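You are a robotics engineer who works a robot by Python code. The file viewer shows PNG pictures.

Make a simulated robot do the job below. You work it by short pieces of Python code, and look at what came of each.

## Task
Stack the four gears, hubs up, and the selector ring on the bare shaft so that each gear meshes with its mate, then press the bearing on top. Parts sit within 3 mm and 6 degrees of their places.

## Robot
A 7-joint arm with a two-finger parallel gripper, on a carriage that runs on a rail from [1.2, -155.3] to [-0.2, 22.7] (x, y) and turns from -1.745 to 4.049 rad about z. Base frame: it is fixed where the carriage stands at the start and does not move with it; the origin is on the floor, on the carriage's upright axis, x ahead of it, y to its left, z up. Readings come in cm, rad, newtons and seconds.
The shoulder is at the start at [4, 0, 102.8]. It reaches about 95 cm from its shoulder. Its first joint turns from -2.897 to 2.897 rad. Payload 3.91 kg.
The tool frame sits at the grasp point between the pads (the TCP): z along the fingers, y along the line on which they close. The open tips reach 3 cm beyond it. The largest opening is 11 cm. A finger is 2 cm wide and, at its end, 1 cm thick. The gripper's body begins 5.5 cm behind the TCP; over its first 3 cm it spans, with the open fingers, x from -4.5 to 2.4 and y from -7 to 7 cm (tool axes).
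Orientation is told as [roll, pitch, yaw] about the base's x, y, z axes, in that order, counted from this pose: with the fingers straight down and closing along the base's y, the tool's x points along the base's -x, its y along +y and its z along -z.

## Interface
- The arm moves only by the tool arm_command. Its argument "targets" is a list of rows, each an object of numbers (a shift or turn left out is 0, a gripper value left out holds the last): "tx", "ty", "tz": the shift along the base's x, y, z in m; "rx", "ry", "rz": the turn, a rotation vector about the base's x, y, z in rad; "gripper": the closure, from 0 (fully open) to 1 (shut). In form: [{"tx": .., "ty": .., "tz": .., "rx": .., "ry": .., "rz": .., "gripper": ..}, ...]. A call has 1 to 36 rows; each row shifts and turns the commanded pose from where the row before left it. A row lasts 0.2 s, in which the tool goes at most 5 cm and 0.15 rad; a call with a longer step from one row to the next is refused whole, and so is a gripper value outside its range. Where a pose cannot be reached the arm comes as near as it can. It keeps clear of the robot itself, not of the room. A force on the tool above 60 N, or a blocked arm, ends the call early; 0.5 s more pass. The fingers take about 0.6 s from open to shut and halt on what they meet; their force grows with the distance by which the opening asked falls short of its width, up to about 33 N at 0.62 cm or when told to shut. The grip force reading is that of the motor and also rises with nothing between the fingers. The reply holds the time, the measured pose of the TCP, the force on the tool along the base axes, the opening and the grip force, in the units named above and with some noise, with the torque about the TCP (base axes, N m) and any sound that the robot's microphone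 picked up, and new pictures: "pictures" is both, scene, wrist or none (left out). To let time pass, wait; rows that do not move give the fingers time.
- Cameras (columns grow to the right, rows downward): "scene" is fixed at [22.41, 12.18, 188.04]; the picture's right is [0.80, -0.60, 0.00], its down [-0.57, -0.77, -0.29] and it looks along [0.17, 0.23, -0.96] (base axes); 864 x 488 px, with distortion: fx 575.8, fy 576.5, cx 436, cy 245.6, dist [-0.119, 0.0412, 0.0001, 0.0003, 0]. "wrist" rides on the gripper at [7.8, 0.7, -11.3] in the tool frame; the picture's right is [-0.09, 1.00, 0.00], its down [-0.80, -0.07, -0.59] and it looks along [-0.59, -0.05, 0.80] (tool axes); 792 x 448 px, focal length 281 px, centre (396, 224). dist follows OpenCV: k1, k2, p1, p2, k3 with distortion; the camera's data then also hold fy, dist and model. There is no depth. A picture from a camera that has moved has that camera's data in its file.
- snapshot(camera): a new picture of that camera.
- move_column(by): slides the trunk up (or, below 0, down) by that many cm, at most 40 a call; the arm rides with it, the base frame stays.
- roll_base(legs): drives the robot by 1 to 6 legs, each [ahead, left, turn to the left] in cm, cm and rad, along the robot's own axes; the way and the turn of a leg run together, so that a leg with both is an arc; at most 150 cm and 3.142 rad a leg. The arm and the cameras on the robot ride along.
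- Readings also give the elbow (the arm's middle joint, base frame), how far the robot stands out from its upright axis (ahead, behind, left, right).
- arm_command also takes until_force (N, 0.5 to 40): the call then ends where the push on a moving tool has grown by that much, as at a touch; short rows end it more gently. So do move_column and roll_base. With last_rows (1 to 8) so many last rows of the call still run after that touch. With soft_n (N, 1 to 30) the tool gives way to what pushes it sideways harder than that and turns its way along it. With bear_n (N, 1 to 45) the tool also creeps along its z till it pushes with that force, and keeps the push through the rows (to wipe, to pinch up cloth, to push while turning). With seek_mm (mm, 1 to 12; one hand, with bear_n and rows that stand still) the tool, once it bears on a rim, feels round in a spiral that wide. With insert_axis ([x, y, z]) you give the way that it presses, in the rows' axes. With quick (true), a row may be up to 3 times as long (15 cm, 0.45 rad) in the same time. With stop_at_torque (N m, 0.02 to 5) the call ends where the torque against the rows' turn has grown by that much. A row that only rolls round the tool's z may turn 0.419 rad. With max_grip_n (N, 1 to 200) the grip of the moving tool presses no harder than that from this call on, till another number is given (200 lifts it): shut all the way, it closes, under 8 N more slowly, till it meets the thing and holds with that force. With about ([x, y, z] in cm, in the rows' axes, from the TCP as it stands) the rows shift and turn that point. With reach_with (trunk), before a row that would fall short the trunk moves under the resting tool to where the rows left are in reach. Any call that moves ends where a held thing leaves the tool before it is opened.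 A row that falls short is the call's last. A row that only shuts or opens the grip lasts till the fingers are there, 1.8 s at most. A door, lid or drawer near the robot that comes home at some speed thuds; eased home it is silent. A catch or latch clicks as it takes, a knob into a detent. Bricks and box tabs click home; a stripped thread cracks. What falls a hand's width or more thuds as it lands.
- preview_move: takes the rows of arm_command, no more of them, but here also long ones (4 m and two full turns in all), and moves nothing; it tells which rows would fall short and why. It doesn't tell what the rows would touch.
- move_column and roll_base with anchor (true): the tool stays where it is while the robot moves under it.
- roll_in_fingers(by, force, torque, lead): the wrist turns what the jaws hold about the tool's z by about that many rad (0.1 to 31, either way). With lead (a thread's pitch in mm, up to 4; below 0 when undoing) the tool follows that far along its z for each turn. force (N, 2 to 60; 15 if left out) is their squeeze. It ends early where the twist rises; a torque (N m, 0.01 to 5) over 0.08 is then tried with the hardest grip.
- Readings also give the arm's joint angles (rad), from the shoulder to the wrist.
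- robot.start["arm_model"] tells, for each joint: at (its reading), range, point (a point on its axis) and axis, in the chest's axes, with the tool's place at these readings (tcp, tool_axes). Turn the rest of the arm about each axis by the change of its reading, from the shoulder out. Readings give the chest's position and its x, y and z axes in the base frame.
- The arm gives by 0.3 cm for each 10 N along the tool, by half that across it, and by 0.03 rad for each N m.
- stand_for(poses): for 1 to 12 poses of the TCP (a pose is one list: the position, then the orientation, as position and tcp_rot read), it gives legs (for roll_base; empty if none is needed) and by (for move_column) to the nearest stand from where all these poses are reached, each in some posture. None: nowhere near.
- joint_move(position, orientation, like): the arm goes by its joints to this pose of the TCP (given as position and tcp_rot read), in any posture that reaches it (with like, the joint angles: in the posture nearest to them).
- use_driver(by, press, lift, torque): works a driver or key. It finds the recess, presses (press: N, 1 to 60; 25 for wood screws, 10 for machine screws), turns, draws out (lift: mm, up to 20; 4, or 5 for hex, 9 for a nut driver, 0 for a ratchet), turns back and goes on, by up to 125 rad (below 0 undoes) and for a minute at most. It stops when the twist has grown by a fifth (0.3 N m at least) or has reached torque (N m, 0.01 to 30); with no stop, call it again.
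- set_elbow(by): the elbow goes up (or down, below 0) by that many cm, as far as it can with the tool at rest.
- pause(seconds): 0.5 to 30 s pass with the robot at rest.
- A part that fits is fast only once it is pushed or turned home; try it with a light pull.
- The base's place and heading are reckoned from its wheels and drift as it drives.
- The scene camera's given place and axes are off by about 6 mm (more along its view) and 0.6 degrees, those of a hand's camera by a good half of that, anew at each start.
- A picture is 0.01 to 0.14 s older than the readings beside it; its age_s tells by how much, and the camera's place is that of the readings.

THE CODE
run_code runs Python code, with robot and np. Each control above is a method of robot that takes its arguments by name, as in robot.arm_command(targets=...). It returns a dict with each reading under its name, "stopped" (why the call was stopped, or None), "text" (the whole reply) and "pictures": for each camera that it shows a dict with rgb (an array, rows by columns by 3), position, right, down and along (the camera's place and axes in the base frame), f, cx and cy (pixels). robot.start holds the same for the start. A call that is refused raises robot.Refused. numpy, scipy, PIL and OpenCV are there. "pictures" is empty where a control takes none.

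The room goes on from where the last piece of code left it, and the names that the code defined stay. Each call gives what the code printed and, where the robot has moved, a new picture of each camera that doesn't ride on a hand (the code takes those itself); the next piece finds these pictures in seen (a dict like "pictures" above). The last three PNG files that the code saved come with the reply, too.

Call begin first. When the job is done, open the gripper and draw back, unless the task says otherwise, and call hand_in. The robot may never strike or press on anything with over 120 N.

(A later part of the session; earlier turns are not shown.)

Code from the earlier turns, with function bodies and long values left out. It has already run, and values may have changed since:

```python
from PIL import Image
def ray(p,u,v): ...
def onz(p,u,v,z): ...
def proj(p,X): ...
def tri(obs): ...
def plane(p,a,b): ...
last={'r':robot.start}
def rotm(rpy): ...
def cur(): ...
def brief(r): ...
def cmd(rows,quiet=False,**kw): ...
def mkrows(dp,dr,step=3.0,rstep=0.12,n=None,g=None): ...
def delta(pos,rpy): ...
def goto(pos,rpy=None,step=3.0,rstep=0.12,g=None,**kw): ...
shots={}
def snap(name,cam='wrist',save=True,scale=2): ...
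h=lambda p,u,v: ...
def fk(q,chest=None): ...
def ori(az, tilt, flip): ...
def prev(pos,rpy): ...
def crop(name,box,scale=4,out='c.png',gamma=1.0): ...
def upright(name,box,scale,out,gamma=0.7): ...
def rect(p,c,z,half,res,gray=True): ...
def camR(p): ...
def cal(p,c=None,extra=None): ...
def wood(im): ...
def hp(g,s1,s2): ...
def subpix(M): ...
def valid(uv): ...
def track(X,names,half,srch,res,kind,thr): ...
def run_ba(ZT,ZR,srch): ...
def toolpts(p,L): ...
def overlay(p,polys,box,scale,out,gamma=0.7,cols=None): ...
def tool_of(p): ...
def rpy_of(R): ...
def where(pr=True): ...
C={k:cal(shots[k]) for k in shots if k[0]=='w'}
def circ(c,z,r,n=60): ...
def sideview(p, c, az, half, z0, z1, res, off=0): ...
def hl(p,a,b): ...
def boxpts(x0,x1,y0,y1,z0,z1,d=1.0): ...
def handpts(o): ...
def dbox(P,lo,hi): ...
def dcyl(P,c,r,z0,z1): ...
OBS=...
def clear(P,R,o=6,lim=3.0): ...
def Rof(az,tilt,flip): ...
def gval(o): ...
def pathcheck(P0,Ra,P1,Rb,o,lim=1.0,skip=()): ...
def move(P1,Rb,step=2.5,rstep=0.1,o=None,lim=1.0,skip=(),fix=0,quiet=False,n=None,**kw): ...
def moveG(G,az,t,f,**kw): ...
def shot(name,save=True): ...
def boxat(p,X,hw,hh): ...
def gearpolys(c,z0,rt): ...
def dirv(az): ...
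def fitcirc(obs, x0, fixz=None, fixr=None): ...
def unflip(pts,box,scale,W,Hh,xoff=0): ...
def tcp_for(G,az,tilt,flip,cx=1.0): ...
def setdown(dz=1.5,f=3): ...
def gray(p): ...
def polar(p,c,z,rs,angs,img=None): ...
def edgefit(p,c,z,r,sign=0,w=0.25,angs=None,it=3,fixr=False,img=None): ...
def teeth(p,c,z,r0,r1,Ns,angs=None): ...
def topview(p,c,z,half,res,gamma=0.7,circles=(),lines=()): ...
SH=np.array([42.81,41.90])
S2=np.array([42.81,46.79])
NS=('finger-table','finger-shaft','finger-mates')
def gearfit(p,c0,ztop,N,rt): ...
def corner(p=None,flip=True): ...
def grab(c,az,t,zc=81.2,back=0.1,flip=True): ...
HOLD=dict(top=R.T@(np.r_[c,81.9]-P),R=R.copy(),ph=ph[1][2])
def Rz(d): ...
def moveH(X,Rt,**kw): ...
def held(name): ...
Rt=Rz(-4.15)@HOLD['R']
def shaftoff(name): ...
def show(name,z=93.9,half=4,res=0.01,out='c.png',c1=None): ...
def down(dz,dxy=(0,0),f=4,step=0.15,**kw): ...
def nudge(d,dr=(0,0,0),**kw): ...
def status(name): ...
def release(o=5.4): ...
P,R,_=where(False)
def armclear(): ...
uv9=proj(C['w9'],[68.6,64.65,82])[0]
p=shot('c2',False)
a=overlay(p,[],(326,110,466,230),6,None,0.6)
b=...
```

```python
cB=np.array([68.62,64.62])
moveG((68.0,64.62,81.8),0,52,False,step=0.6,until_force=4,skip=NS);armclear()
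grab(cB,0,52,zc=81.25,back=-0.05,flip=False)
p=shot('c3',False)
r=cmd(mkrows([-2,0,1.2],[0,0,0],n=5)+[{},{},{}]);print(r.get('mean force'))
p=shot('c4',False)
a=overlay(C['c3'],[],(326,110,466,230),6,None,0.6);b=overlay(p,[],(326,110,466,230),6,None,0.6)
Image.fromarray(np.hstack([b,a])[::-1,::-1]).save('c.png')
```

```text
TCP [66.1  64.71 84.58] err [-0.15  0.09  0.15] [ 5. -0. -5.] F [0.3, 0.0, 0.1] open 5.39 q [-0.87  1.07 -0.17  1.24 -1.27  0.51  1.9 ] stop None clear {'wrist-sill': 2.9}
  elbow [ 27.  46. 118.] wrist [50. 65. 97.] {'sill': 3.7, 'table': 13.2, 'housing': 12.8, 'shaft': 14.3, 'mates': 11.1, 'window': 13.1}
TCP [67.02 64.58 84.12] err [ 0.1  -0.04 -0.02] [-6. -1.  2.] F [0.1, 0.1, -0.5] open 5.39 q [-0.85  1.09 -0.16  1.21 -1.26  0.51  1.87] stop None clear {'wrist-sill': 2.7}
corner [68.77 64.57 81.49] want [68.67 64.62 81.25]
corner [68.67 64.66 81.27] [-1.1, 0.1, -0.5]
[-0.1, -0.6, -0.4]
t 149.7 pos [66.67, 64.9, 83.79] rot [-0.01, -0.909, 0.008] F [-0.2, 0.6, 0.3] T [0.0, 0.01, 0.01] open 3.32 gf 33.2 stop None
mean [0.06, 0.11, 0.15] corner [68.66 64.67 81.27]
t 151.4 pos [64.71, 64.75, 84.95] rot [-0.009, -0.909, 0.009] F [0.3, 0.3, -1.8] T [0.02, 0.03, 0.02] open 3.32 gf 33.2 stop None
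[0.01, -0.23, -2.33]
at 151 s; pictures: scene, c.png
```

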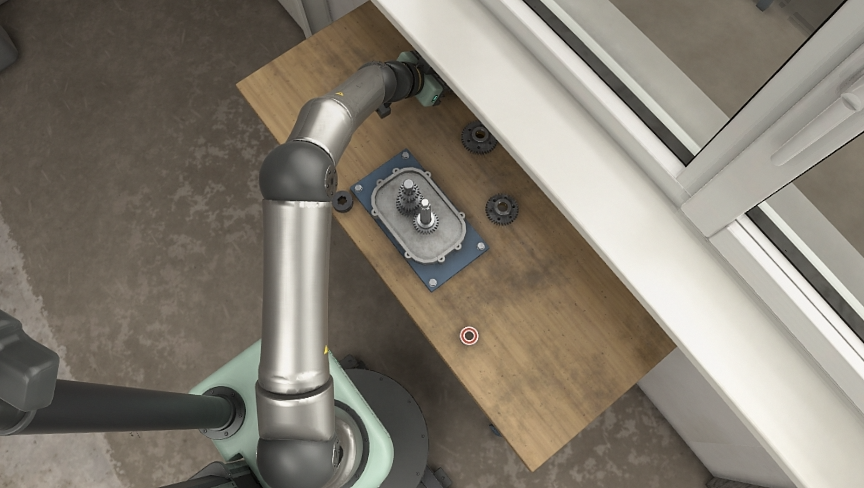

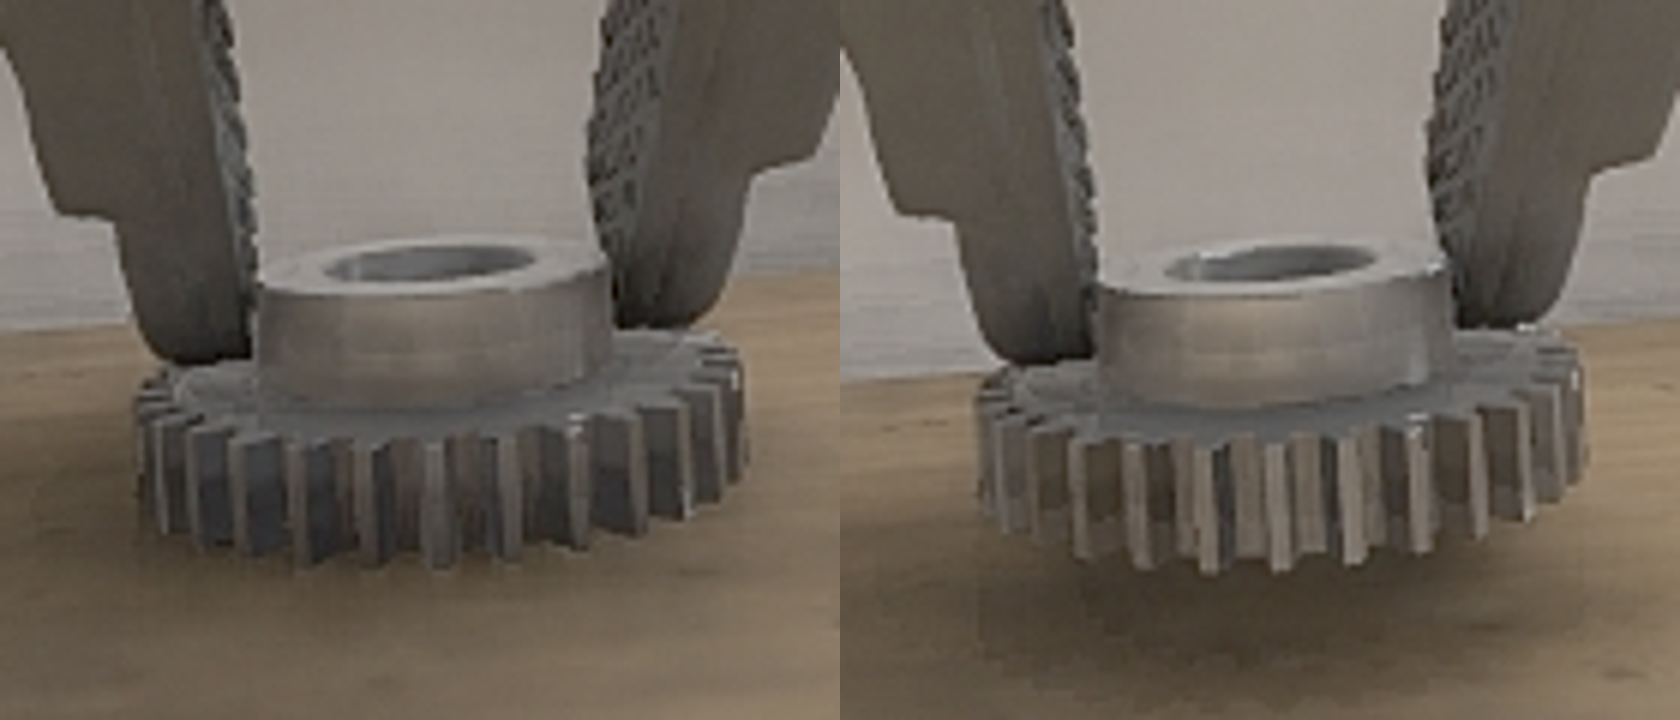

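```python
moveG((58,66,83.5),0,52,False,step=2,skip=NS);armclear()
moveG((48,70,83),0,52,False,step=2,skip=NS);armclear()
moveG((48,70,81.8),0,52,False,step=0.6,skip=NS)
setdown()
r=cmd([{'gripper':gval(5.4)},{}]);cB=corner(flip=False);print(cB)
moveG((47.5,70,89),0,52,False,skip=NS)
move((47,68,97),Rof(0,0,False));armclear()
move((47,68,97),Rof(-90,0,False));armclear()
moveG((48,69.8,88),80,36,True);armclear()
p=shot('c5')
```

```text
TCP [56.35 66.1  86.35] err [0.1  0.1  0.21] [ 3. -4.  1.] F [0.6, 0.2, -2.5] open 3.32 q [-1.06  0.92 -0.22  1.52 -1.37  0.55  2.14] stop None clear {}
  elbow [ 21.  48. 123.] wrist [40. 66. 99.] {'sill': 13.1, 'table': 14.8, 'housing': 14.9, 'shaft': 18.9, 'mates': 15.0, 'window': 22.3}
TCP [46.21 70.06 85.69] err [-0.05  0.06  0.05] [-5.  3.  2.] F [-0.7, 0.1, -2.1] open 3.32 q [-1.22  0.88 -0.19  1.61 -1.32  0.68  2.23] stop None clear {}
  elbow [ 15.  50. 124.] wrist [30. 70. 98.] {'sill': 23.1, 'table': 14.1, 'housing': 17.0, 'shaft': 25.3, 'mates': 21.7, 'window': 32.3}
TCP [46.22 69.82 84.42] err [-0.03 -0.18 -0.02] [ 1. -3.  2.] F [-0.1, 0.5, -1.5] open 3.32 q [-1.23  0.91 -0.2   1.61 -1.35  0.66  2.27] stop None clear {}
t 157.4 pos [46.08, 70.06, 83.74] rot [0.002, -0.911, -0.001] F [-0.1, -0.4, -0.2] T [-0.02, -0.01, 0.01] open 3.32 gf 33.3 stop stopped in row 7: the force on the tool changed by as much as was asked; the commanded pose now lies on the row's line, as far along as the tool got
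  camTCP [46.3  69.95 83.79] [ 0.0022 -0.911  -0.0001]
t 158.1 pos [46.08, 70.06, 83.74] rot [0.002, -0.911, -0.001] F [0.2, 0.3, 0.6] T [0.01, 0.02, 0.02] open 5.41 gf 0.2 stop None
[48.05870868 69.95801074 81.15811752]
TCP [45.57 69.9  91.62] err [-0.18 -0.1  -0.01] [ 2. -2.  3.] F [0.0, -0.4, 0.1] open 5.41 q [-1.22  0.77 -0.16  1.63 -1.25  0.72  2.11] stop None clear {'cam-table': 3.0}
TCP [46.91 68.19 97.16] err [-0.09  0.19  0.16] [-3.  1. -3.] F [0.9, 1.0, -0.1] open 5.41 q [-0.62  0.83  0.42  1.14 -0.32  1.24  1.02] stop None clear {}
  elbow [ 28.  39. 126.] wrist [ 47.  68. 117.] {'sill': 13.0, 'table': 33.4, 'housing': 32.8, 'shaft': 25.6, 'mates': 24.8, 'window': 14.9}
TCP [47.05 67.93 96.73] err [ 0.05 -0.07 -0.27] [ 1.  7. -5.] F [0.3, -0.5, -0.3] open 5.41 q [-0.79  0.8   0.09  1.15 -0.06  1.2   2.45] stop None clear {'body-sill': 1.7}
  elbow [ 25.  41. 127.] wrist [ 47.  68. 117.] {'sill': 12.8, 'table': 33.3, 'housing': 32.8, 'shaft': 26.5, 'mates': 25.3, 'window': 14.8}
TCP [47.96 68.76 91.18] err [ 0.12 -0.1   0.16] [-3. -7. -2.] F [0.1, -0.2, -0.1] open 5.41 q [-0.42  0.74  0.43  1.64  0.32  0.33  2.15] stop None clear {'body-sill': 2.6}
  elbow [ 29.  33. 129.] wrist [ 46.  57. 108.] {'sill': 8.0, 'table': 23.7, 'housing': 21.1, 'shaft': 15.8, 'mates': 13.6, 'window': 16.3}
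at 168 s; pictures: scene, c5.png
```

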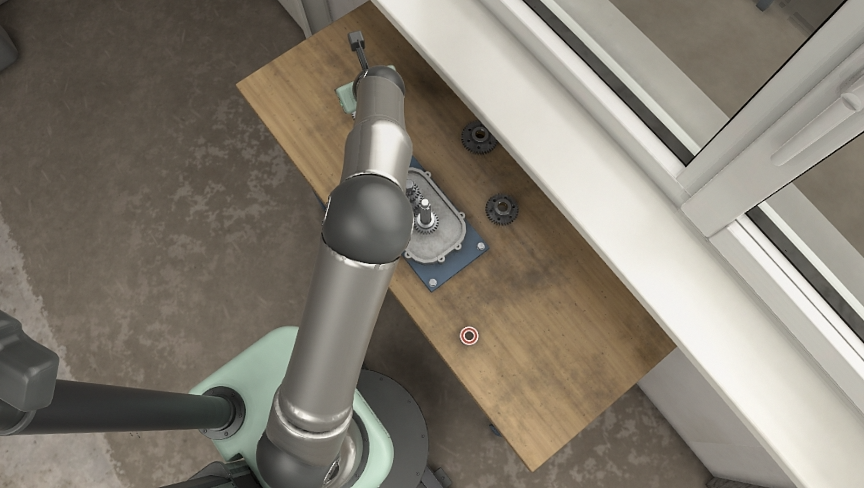

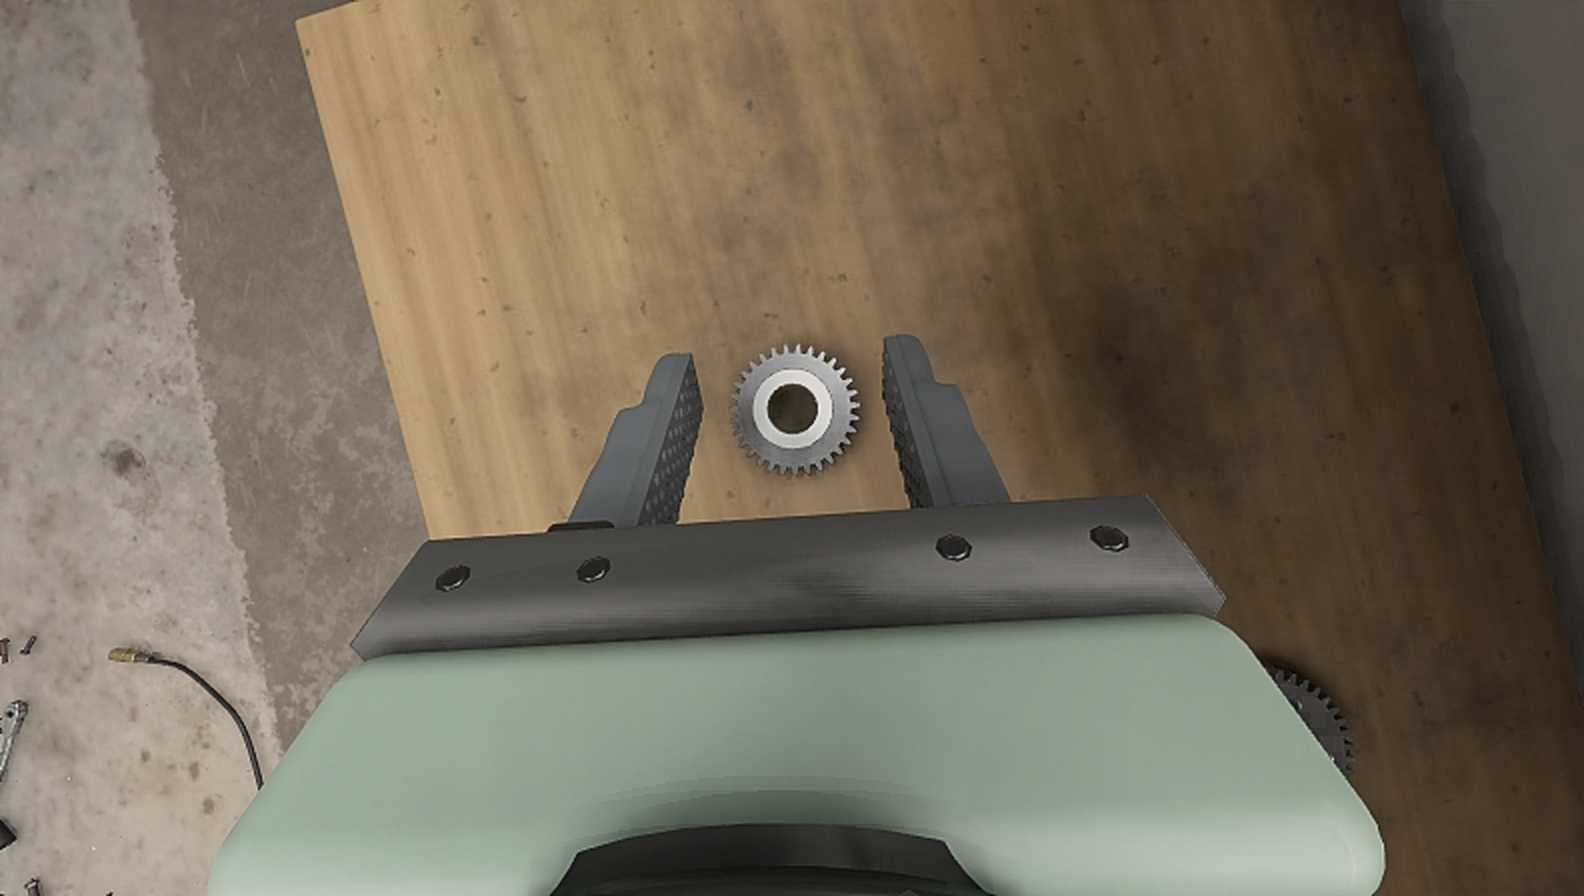

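```python
def plan_az(ph,N,lo=0):
    pit=360/N;want=(90+pit/2)%pit;D=(want-ph-lo)%pit+lo;return 90-D,D
def regrip(c,N,rt,tag,lo=0):
    global HOLD,Rt
    p=shot(tag+'0',False);c,r_,e,ph=gearfit(p,c,81.9,N,rt);print(c,r_,e,ph)
    assert ph[1][1]>max(ph[0][1],ph[2][1])
    az,D=plan_az(ph[1][2],N,lo);print('az',az,D)
    moveG(np.r_[c,83]-0.1*dirv(az),az,36,True,skip=NS,fix=1,o=5.0,step=1.5)
    p=shot(tag+'1',False);c,r_,e,ph=gearfit(p,c,81.9,N,rt);print(c,r_,e,ph);armclear()
    ph1=ph[1][2]
    grab(c,az,36)
    p=shot(tag+'2',False);c,r_,e,ph=gearfit(p,c,81.9,N,rt);print(c,r_,e,ph)
    P,R=tool_of(shots[tag+'2']);HOLD=dict(top=R.T@(np.r_[c,81.9]-P),R=R.copy(),ph=ph[1][2],N=N,rt=rt);print(HOLD['top'])
    _,D=plan_az(HOLD['ph'],N,D-180/N);Rt=Rz(D)@R;print('turn',D)
    r=cmd(mkrows([0,0,3],[0,0,0],n=5)+[{},{},{}]);print(r.get('mean force'))
    p=shot(tag+'3',False);X,R=held(tag+'3');print(X,gearfit(p,X,X[2],N,rt))
    Image.fromarray(np.hstack([topview(C[tag+'2'],c,81.9,4.4,0.011),topview(p,X,X[2],4.4,0.011)])).save('c.png')
print(teeth(C['c5'],gearfit(C['c5'],cB,81.9,31,2.89)[0],81,2.6,2.8,range(28,35)))
regrip(cB,31,2.89,'d')
```

```text
[(28, 1.3, 12.13), (29, 0.7, 10.38), (30, 9.6, 1.28), (31, 21.3, 1.67), (32, 10.1, 2.02), (33, 1.1, 4.84), (34, 1.0, 3.35)]
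[47.84100099 69.88123626] 1.066122318351597 0.006942108085248977 [(30, 9.8, 1.28), (31, 21.7, 1.67), (32, 10.2, 2.03)]
az 88.76677419354839 1.2332258064516157
TCP [47.72 68.82 85.92] err [-0.1  -0.01 -0.1 ] [6. 4. 1.] F [-0.3, -0.2, 0.7] open 4.99 q [-0.33  0.89  0.55  1.59  0.24  0.35  2.  ] stop None clear {'body-sill': 2.8}
[47.76510354 69.96259789] 1.0715721500895934 0.0033433623223007025 [(30, 6.2, 1.11), (31, 17.5, 1.57), (32, 6.6, 1.79)]
  elbow [ 33.  32. 124.] wrist [ 48.  57. 102.] {'sill': 5.5, 'table': 18.3, 'housing': 15.7, 'shaft': 11.5, 'mates': 9.3, 'window': 14.5}
TCP [47.96 68.96 84.5 ] err [0.21 0.05 0.04] [ 2. -1. -1.] F [0.3, -0.1, -0.2] open 4.99 q [-0.34  0.91  0.54  1.59  0.24  0.33  1.99] stop None clear {}
corner [47.98 69.92 81.49] want [47.76 69.86 81.2 ]
corner [47.76 69.89 81.15] [-0.1, 1.2, 0.1]
[-0.4, -0.3, 0.2]
t 173.4 pos [47.59, 68.99, 84.2] rot [-0.006, 0.622, -1.596] F [-0.2, -0.3, 0.8] T [0.0, 0.06, 0.0] open 3.27 gf 33.3 stop None
mean [-0.03, 0.01, 0.24] corner [47.75 69.79 81.29]
[47.71748722 69.97689652] 1.0787930407595434 0.0028232005989607956 [(30, 3.3, 0.76), (31, 8.9, 2.33), (32, 3.8, 4.03)]
[-0.49193059 -0.0344749   2.61551082]
turn 0.5732258064516156
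t 175.1 pos [47.66, 68.92, 87.23] rot [-0.004, 0.622, -1.593] F [0.8, 0.0, -2.5] T [-0.01, -0.01, 0.01] open 3.27 gf 32.8 stop None
[-0.41, -0.05, -1.83]
[47.84718589 69.90671416 84.80740971] (array([47.84559948, 69.90638606]), np.float64(1.083212235527195), 0.006382509646500667, [(30, 4.3, 0.56), (31, 4.0, 1.91), (32, 4.7, 4.52)])
at 175 s; pictures: scene, c.png
```

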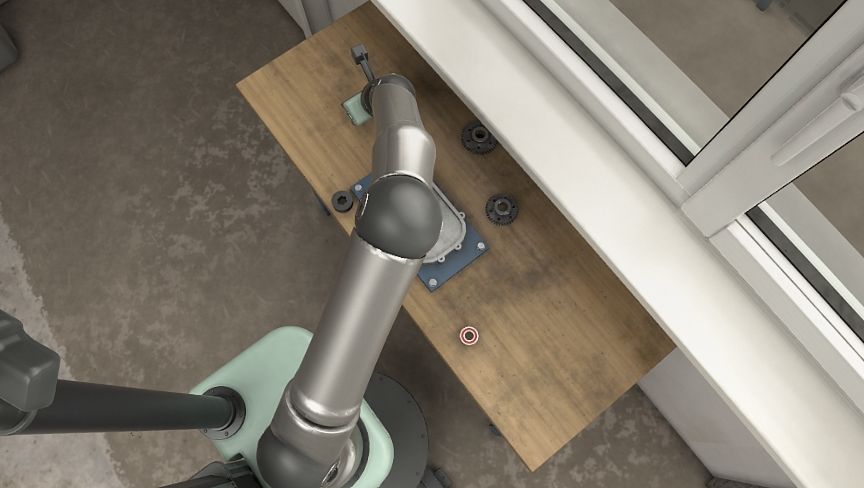

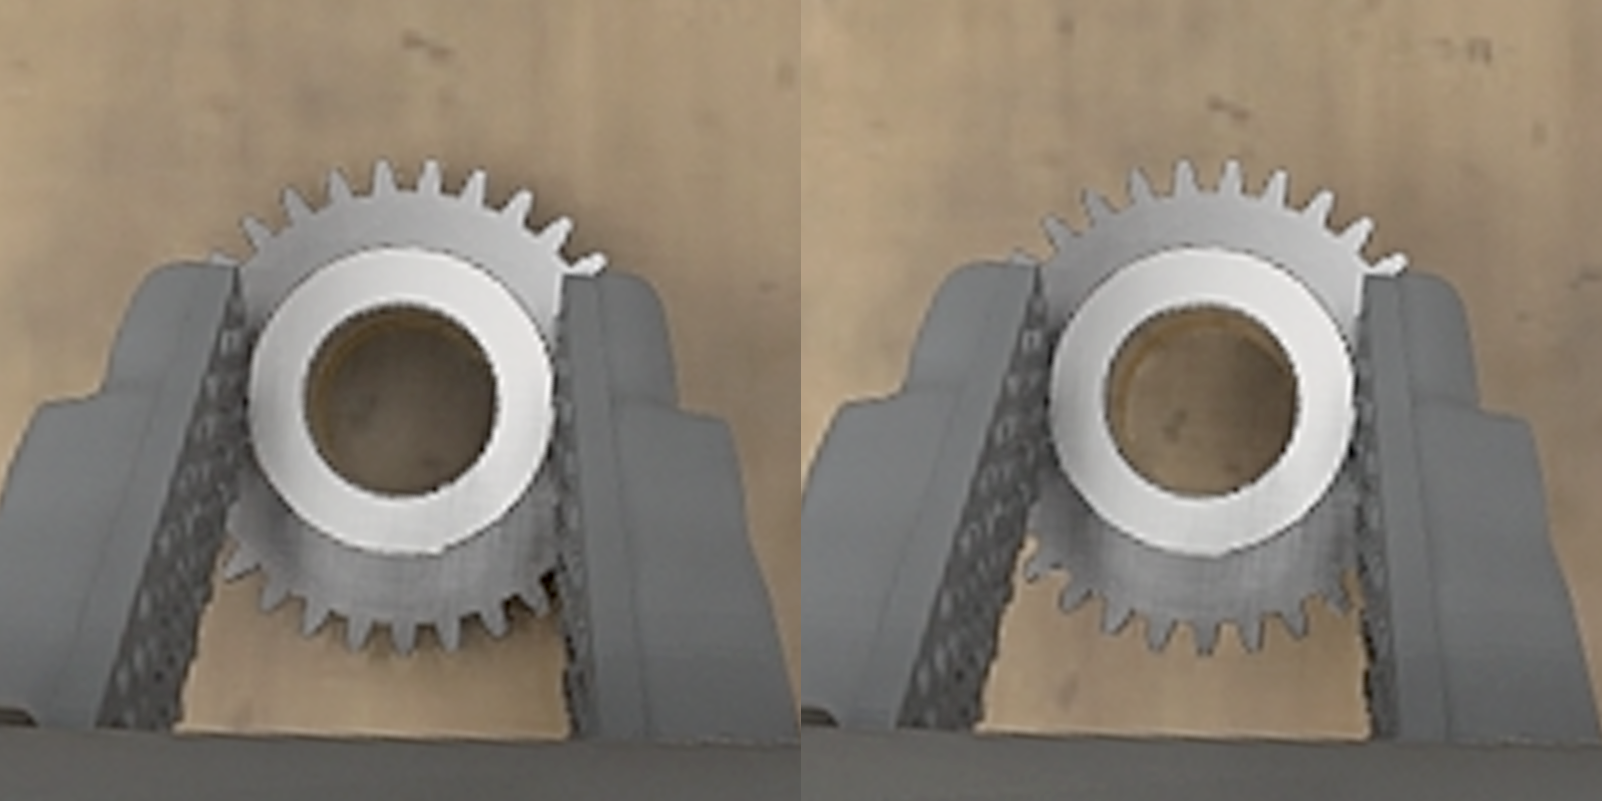

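```python
def frontphase(name):
    X,R=held(name);N=HOLD['N'];rt=HOLD['rt'];pit=360/N
    az=np.degrees(np.arctan2(R[1,2],R[0,2]))
    return teeth(C[name],X,X[2]-0.9,rt-.3,rt-.08,[N],np.arange(az-3*pit,az+3*pit,0.25))[0],teeth(C[name],X,X[2]-0.9,rt-.3,rt-.08,[N],np.arange(az+180-2*pit,az+180+2*pit,0.25))[0]
print(frontphase('d2'),frontphase('d3'))
_,D=plan_az(np.mean([f[2] for f in frontphase('d2')]),31,-5);Rt=Rz(D)@HOLD['R'];print(D)
moveH((45,68,99),Rt);armclear()
moveH((*SH,98.5),Rt);armclear()
def approach(tag):
    moveH((*SH,96.5),Rt,step=0.6,fix=1)
    d,X,c1,r1=shaftoff(tag)
    assert np.linalg.norm(d)<0.3 and abs(r1-.63)<.04
    down(X[2]-95.0,d,step=0.25)
    d,X,c1,r1=shaftoff(tag)
    for i in range(4):
        if np.linalg.norm(d)<0.035: break
        assert np.linalg.norm(d)<0.3
        nudge([*(d*0.8),0]);d,X,c1,r1=shaftoff(tag)
    show(tag,c1=c1,half=4.4,res=0.011)
approach('d4');print(frontphase('d4'),'want',(90+180/31)%(360/31))
```

```text
((31, 16.8, 2.34), (31, 9.2, 2.59)) ((31, 10.9, 2.3), (31, 2.6, 9.6))
0.4382258064516158
TCP [ 44.97  66.89 101.41] err [-0.05  0.01 -0.  ] [ 5. -6.  1.] F [0.5, 0.8, -1.4] open 3.27 q [-0.29  0.56  0.58  1.65  0.28  0.58  2.11] stop None clear {'body-sill': 2.6}
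  elbow [ 25.  28. 133.] wrist [ 45.  55. 118.] {'sill': 15.1, 'table': 34.0, 'housing': 31.3, 'shaft': 23.1, 'mates': 22.1, 'window': 17.5}
TCP [ 42.93  40.89 100.88] err [ 0.09  0.12 -0.04] [-0.  6. -1.] F [0.2, 0.5, -1.7] open 3.27 q [0.49 0.27 0.81 2.13 0.62 0.73 1.43] stop None clear {}
  elbow [ 16.  16. 139.] wrist [ 43.  29. 117.] {'sill': 15.9, 'table': 33.4, 'housing': 31.0, 'shaft': 22.5, 'mates': 25.7, 'window': 19.3}
TCP [42.9  40.72 98.86] err [ 0.06 -0.06 -0.05] [-0. -3. -1.] F [0.2, 0.1, -2.3] open 3.27 q [0.48 0.31 0.8  2.16 0.62 0.67 1.39] stop None clear {}
d4 gear [42.88 41.84 96.45] shaft-gear [-0.01   0.067] r 0.625 0.014 bore shift [ 0.007 -0.002] 1.086 tilt [-0.3 -2.5 -1.5]
t 182.8 pos [42.71, 41.03, 97.38] rot [0.0, 0.62, -1.587] F [-0.2, 0.8, -2.8] T [-0.02, 0.02, -0.01] open 3.27 gf 32.6 stop None
d4 gear [42.76 41.99 94.88] shaft-gear [ 0.017 -0.03 ] r 0.625 0.01 bore shift [ 0.006 -0.001] 1.086 tilt [-1.4 -3.  -0.5]
((31, 17.1, 2.64), (31, 16.0, 9.24)) want 2.9032258064516157
at 183 s; pictures: scene, c.png
```

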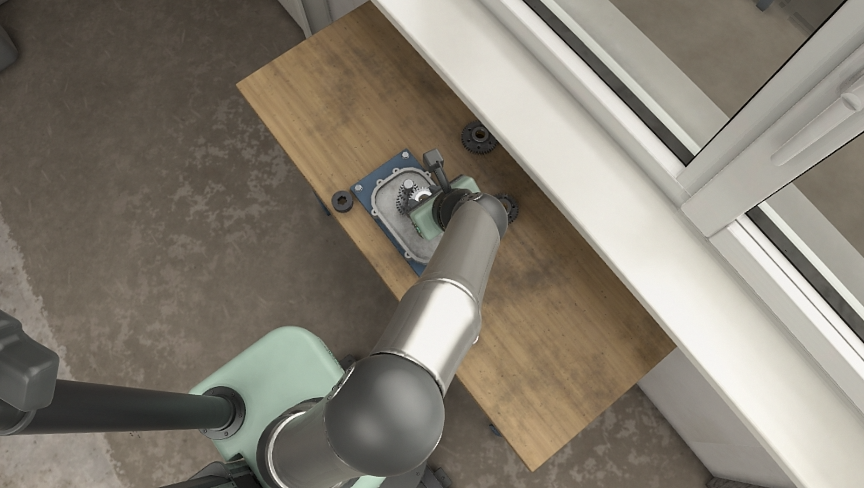

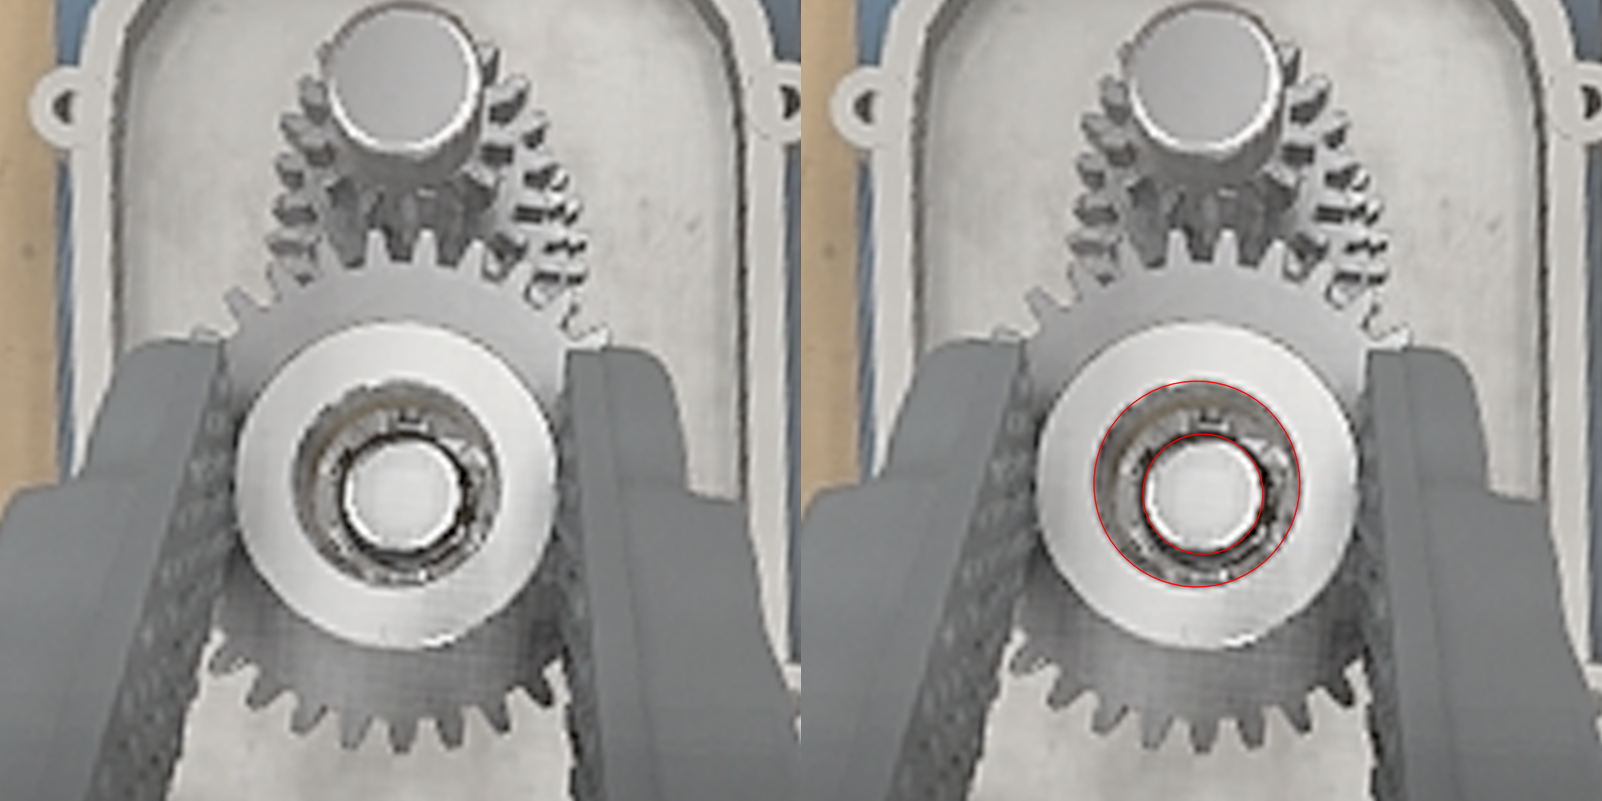

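```python
def slide(tag,zstop):
    X,F=status(tag)
    for i in range(8):
        dz=min(2.0,X[2]-zstop)
        if dz<0.15: break
        r=down(dz,np.clip(F[:2]*0.015,-.06,.06),step=0.25,f=5)
        X,F=status(tag)
        if r['stopped']: return False
    return True
r=down(1.4,step=0.1)
if not r['stopped']: slide('d5',88.3)
else: status('d5')
show('d5',z=86.2,half=4.4,res=0.011)
```

```text
t 185.9 pos [42.76, 40.96, 95.94] rot [-0.004, 0.622, -1.587] F [-1.2, -0.2, -1.1] T [-0.03, 0.06, 0.01] open 3.24 gf 33.1 stop None
d5 top [42.73 42.02 93.54] F [-1.85, 0.45, -1.68] T [0.0, 0.07, 0.03] bore shift [-0.001  0.014] tilt [-0.8  1.  -0.8]
t 188.8 pos [42.78, 40.91, 94.01] rot [-0.002, 0.62, -1.587] F [-1.3, 0.1, -1.9] T [-0.02, 0.04, 0.01] open 3.24 gf 33.4 stop None
d5 top [42.83 42.06 91.77] F [-0.75, -0.18, -2.3] T [-0.05, 0.01, 0.01] bore shift [-0.002  0.015] tilt [-1.1 -4.1 -2.5]
t 191.6 pos [42.8, 40.88, 92.11] rot [0.0, 0.618, -1.587] F [-0.6, 0.2, -1.3] T [-0.01, -0.01, 0.0] open 3.24 gf 33.2 stop None
d5 top [42.92 41.87 89.69] F [-0.43, 0.04, -2.03] T [-0.03, 0.05, 0.0] bore shift [-0.003  0.018] tilt [-1.2 -3.6 -1.3]
t 193.9 pos [42.72, 40.92, 90.77] rot [-0.001, 0.621, -1.587] F [-1.8, 1.8, -1.9] T [0.02, 0.1, 0.01] open 3.24 gf 32.9 stop None
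d5 top [42.81 41.97 88.32] F [-2.37, 1.03, -1.12] T [0.02, 0.09, 0.04] bore shift [-0.002  0.016] tilt [-0.4 -0.5  0.9]
at 195 s; pictures: scene, c.png
```

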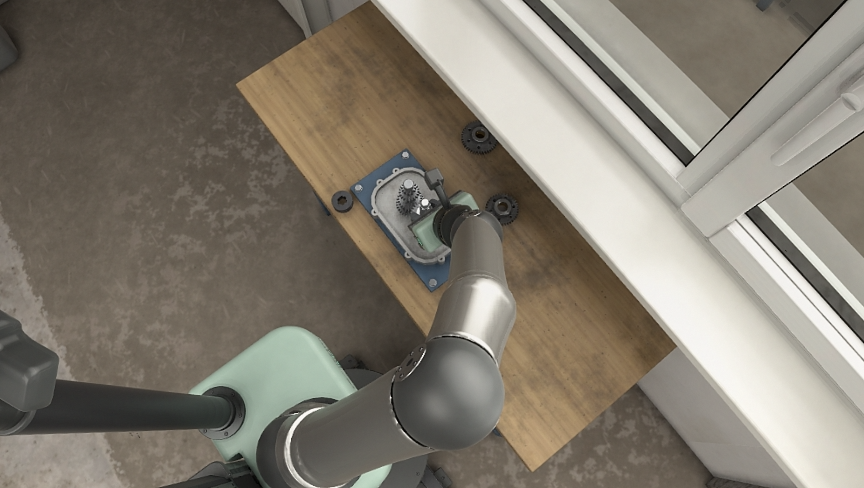

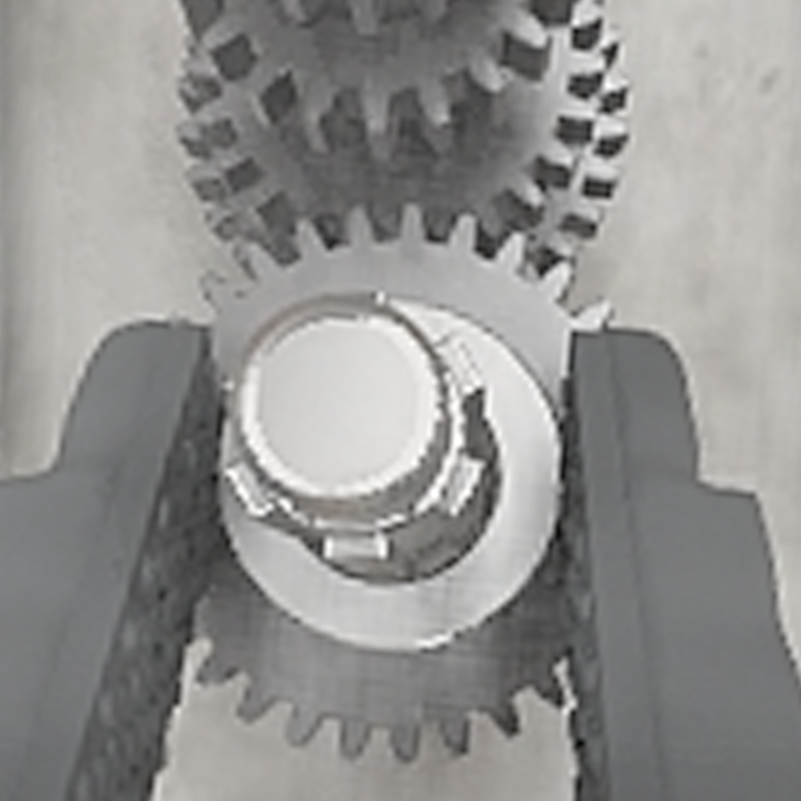

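```python
r=down(2.0,(-0.04,0.02),step=0.1,f=4)
X,F=status('d6');show('d6',z=86.0,half=4.4,res=0.011)
```

```text
t 196.4 pos [42.63, 41.01, 90.06] rot [-0.001, 0.62, -1.586] F [-0.3, -0.5, -2.1] T [-0.06, -0.03, 0.03] open 3.24 gf 33.2 stop stopped in row 6: the force on the tool changed by as much as was asked; the commanded pose now lies on the row's line, as far along as the tool got
d6 top [42.77 41.96 87.86] F [-0.31, -0.87, -2.33] T [-0.03, -0.01, 0.01] bore shift [-0.006  0.018] tilt [-3.2 -2.5 -0.9]
at 197 s; pictures: scene, c.png
```

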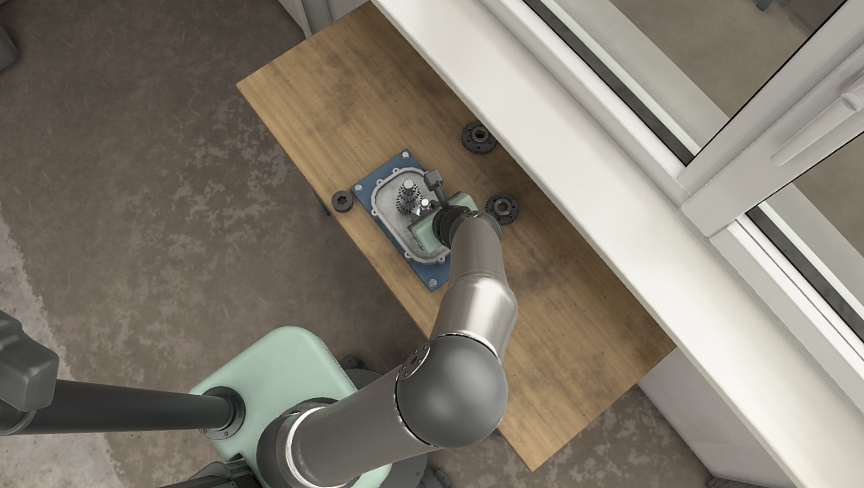

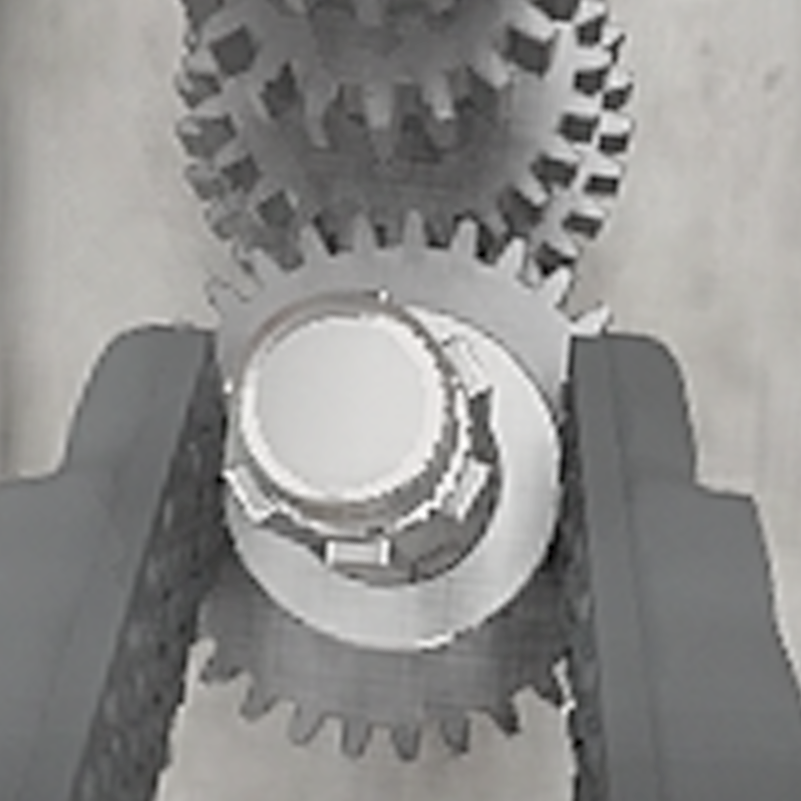

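```python
def matephase(name):
    p=C[name];c2,r2,e=edgefit(p,S2,92.95,0.86,-1);out=[c2.round(3)]
    for z,rt,N in((86.05,2.3,24),(89.6,1.86,19),(91.6,1.42,14)):
        pit=360/N;o=teeth(p,c2,z,rt-.3,rt-.08,[N],np.arange(270-60,270+60,0.5))[0];out.append((N,o[1],round((o[2]-270+pit/2)%pit-pit/2,2)))
    return out
for k in ('t1','b9','d4','d5','d6'): print(k,matephase(k))
print(frontphase('d6'),frontphase('d5'))
X,R=held('d6');p=C['d6']
Image.fromarray(np.hstack([topview(p,(42.8,44.6),86.0,2.4,0.006,1.0),topview(p,(42.8,44.6),86.0,2.4,0.006,0.6,circles=[circ(S2,86.05,2.3),circ(X,X[2]-.9,2.89)])])).save('c.png')
```

```text
t1 [array([42.804, 46.795]), (24, 15.0, -0.55), (19, 20.4, -0.67), (14, 12.0, 0.11)]
b9 [array([42.843, 46.842]), (24, 14.0, -0.33), (19, 16.0, -0.22), (14, 10.7, -0.5)]
d4 [array([42.757, 46.81 ]), (24, 1.0, 2.73), (19, 5.4, -2.38), (14, 6.6, -0.28)]
d5 [array([42.769, 46.854]), (24, 7.4, 1.24), (19, 15.4, -0.51), (14, 9.6, 0.53)]
d6 [array([42.75, 46.84]), (24, 7.2, 0.65), (19, 13.6, -0.58), (14, 9.4, 0.53)]
((31, 16.3, 4.95), (31, 8.5, 11.21)) ((31, 18.9, 4.95), (31, 9.5, 11.28))
at 197 s; pictures: c.png
```

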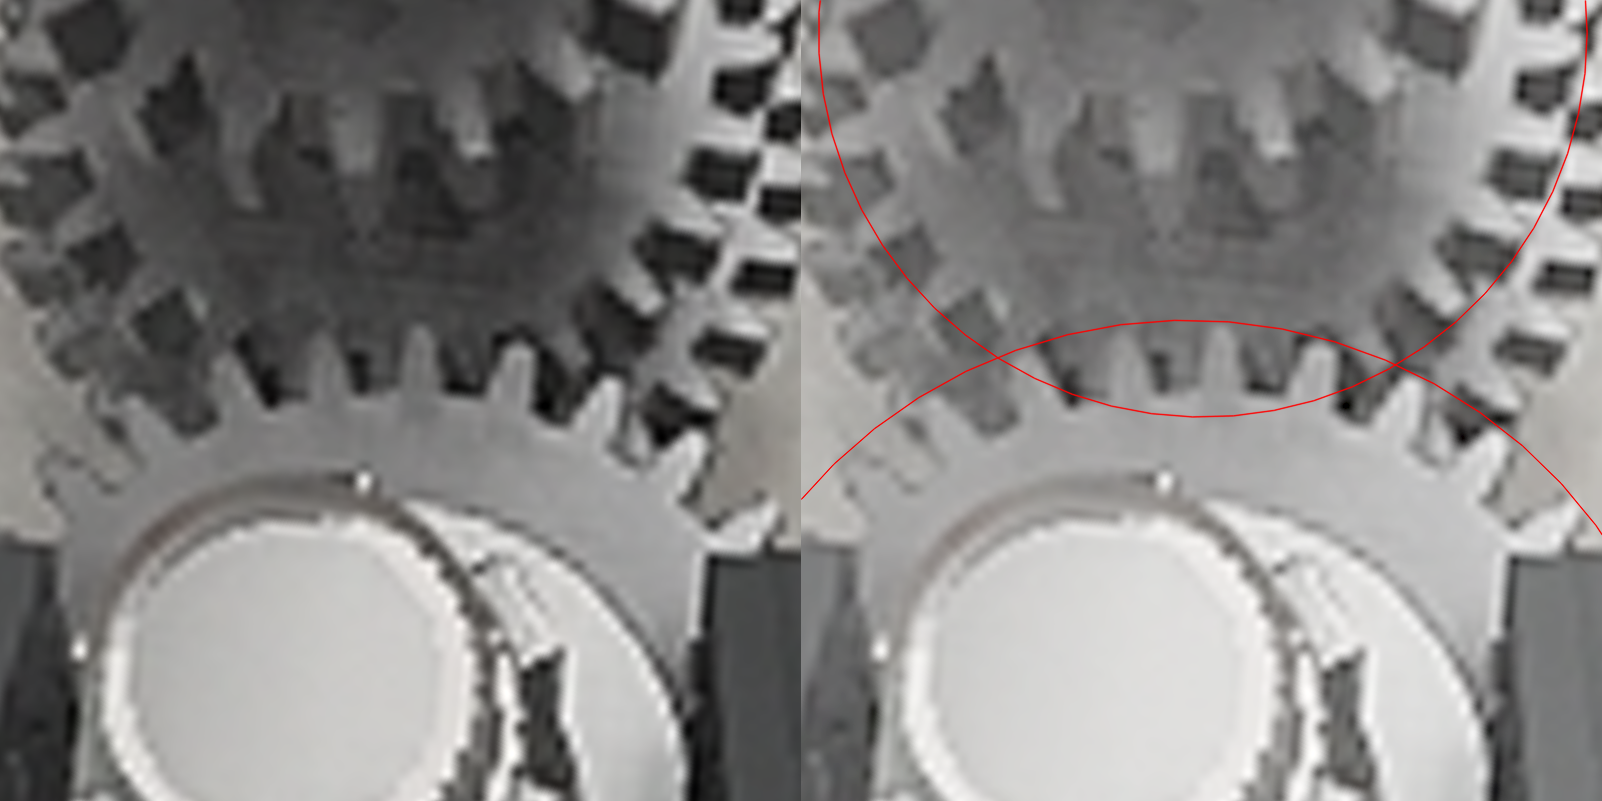

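```python
def turn(deg,up=0.0,**kw):
    global Rt
    P,R,_=where(False);ab=R@HOLD['top']
    rows=(mkrows([0,0,up],[0,0,0],n=1) if up else [])+mkrows([0,0,0],[0,0,np.radians(deg)],rstep=0.02)+[{}]
    Rt=Rz(deg)@Rt
    return cmd(rows,about=[float(a) for a in ab],**kw)
turn(-2.1,0.15)
X,F=status('d7');print(frontphase('d7'))
r=down(1.7,step=0.1,f=4)
X,F=status('d8');print(frontphase('d8'))
Image.fromarray(np.hstack([topview(C['d7'],(42.8,44.6),86.0,2.4,0.006,.8),topview(C['d8'],(42.8,44.6),86.0,2.4,0.006,0.8)])).save('c.png')
```

```text
t 197.9 pos [42.66, 40.93, 90.23] rot [0.001, 0.62, -1.621] F [0.6, -0.2, -2.0] T [-0.04, -0.01, 0.03] open 3.24 gf 33.1 stop None
d7 top [42.83 42.03 87.93] F [-0.4, 0.1, -1.74] T [-0.03, -0.01, 0.0] bore shift [ 0.015 -0.009] tilt [-0.9 -4.8  0.3]
((31, 17.8, 2.65), (31, 9.7, 9.3))
t 201.9 pos [42.57, 40.88, 89.25] rot [-0.001, 0.621, -1.62] F [1.0, -0.4, -0.4] T [-0.01, 0.0, -0.02] open 3.24 gf 33.3 stop stopped in row 14: the force on the tool changed by as much as was asked; the commanded pose now lies on the row's line, as far along as the tool got
d8 top [42.83 41.86 86.8 ] F [-0.03, -0.7, -0.3] T [0.0, 0.01, 0.01] bore shift [-0.01   0.013] tilt [ 0.  -4.6 -1. ]
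((31, 15.4, 2.49), (31, 6.5, 9.39))
at 203 s; pictures: scene, c.png
```

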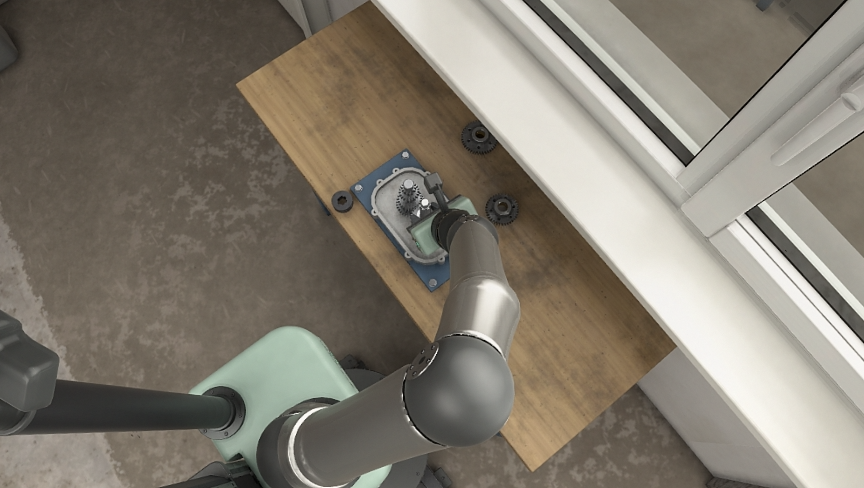

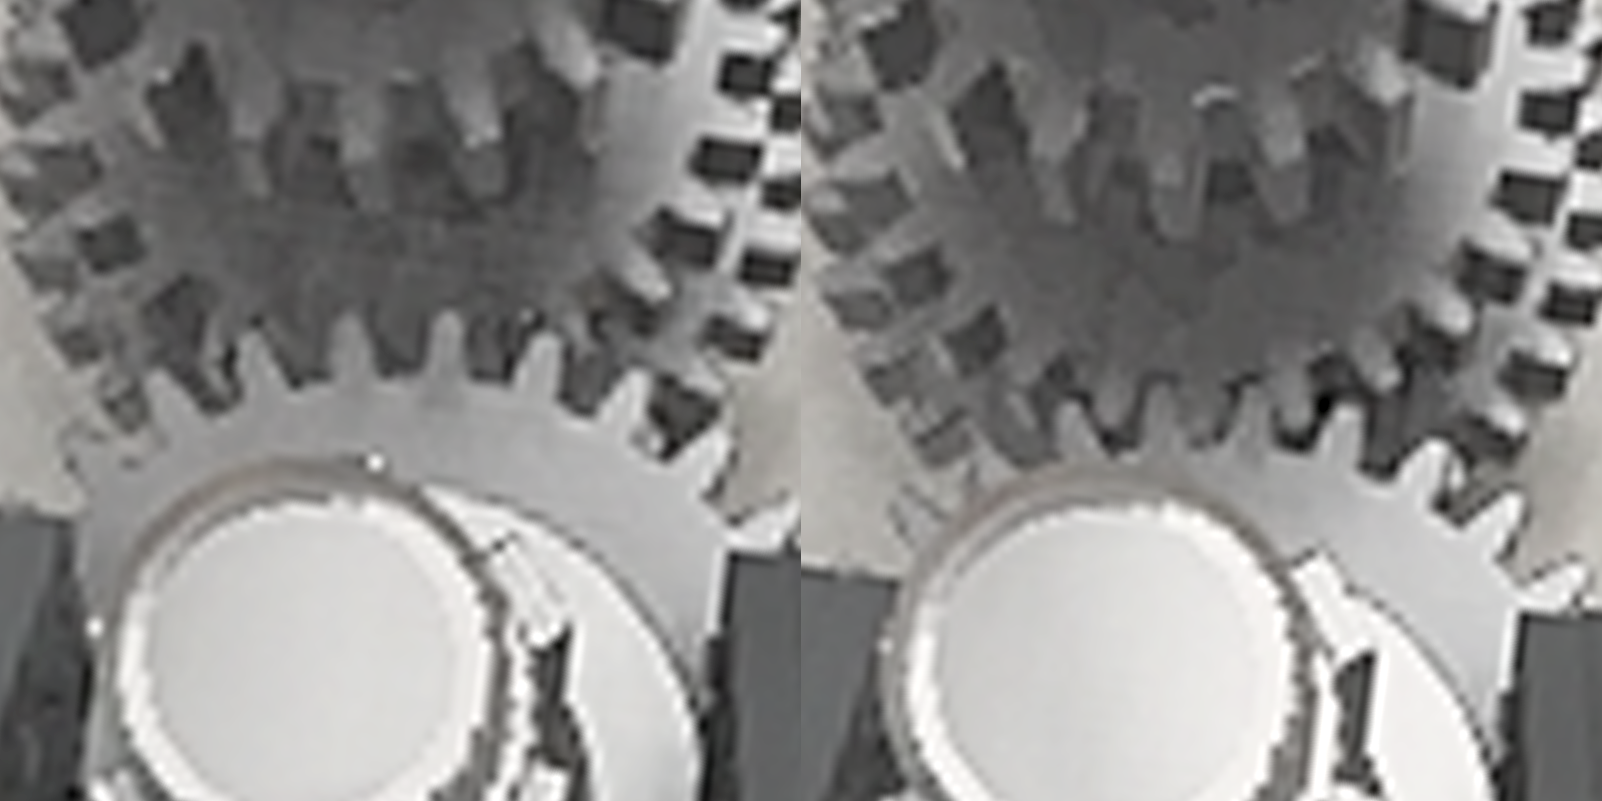

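```python
release()
P,R,_=where(False)
move(P+[0,-1,6],R,skip=NS)
moveG((42.5,43,97),90,36,True,skip=NS)
p=shot('d9',False)
moveG((32.5,56.5,97),70,36,True);armclear()
moveG((32.3,56.4,87),60,36,True);armclear()
p=shot('r1')
Image.fromarray(np.hstack([topview(C['d9'],SH+[0,1.5],86,4.4,0.011),topview(p,(32.4,56.5),81.7,4.4,0.011)])).save('c.png')
```

```text
t 203.6 pos [42.57, 40.89, 89.24] rot [-0.001, 0.621, -1.62] F [0.4, 0.8, -0.3] T [0.0, 0.02, -0.02] open 5.36 gf 0.0 stop None
t 204.8 pos [42.81, 40.36, 90.57] rot [-0.001, 0.621, -1.62] F [-0.2, -0.2, -0.7] T [0.01, 0.01, -0.02] open 5.36 gf 0.0 stop None
TCP [42.76 36.23 95.75] err [-0.19 -0.08  0.19] [-1. -1. -3.] F [0.2, 1.0, 0.5] open 5.36 q [0.59 0.36 0.8  2.22 0.63 0.61 1.28] stop None clear {}
TCP [ 42.82  35.12 101.77] err [ 0.05 -0.11  0.02] [-0.  1.  2.] F [0.0, 0.6, 1.0] open 5.36 q [0.65 0.21 0.81 2.17 0.65 0.81 1.31] stop None clear {}
TCP [ 42.53  42.32 100.04] err [0.03 0.28 0.03] [-0. -1. -0.] F [0.0, -1.1, 0.1] open 5.36 q [0.5  0.31 0.86 2.14 0.6  0.67 1.44] stop None clear {}
TCP [ 32.08  55.41 100.  ] err [-0.1  -0.19 -0.02] [ 5. -0.  4.] F [0.2, -0.2, -0.4] open 5.36 q [0.06 0.14 0.89 2.32 0.74 0.21 2.03] stop None clear {}
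  elbow [ 12.  22. 140.] wrist [ 28.  44. 117.] {'sill': 27.8, 'table': 32.5, 'housing': 30.6, 'shaft': 22.7, 'mates': 23.4, 'window': 34.1}
TCP [31.92 55.51 89.79] err [ 0.1  -0.06 -0.22] [-4.  1. -1.] F [-0.6, -0.2, -0.1] open 5.36 q [-0.1   0.46  0.84  2.41  0.73 -0.28  2.11] stop None clear {}
  elbow [ 23.  25. 136.] wrist [ 26.  45. 106.] {'sill': 27.4, 'table': 22.6, 'housing': 21.7, 'shaft': 16.8, 'mates': 17.0, 'window': 36.2}
at 211 s; pictures: scene, r1.png, c.png
```

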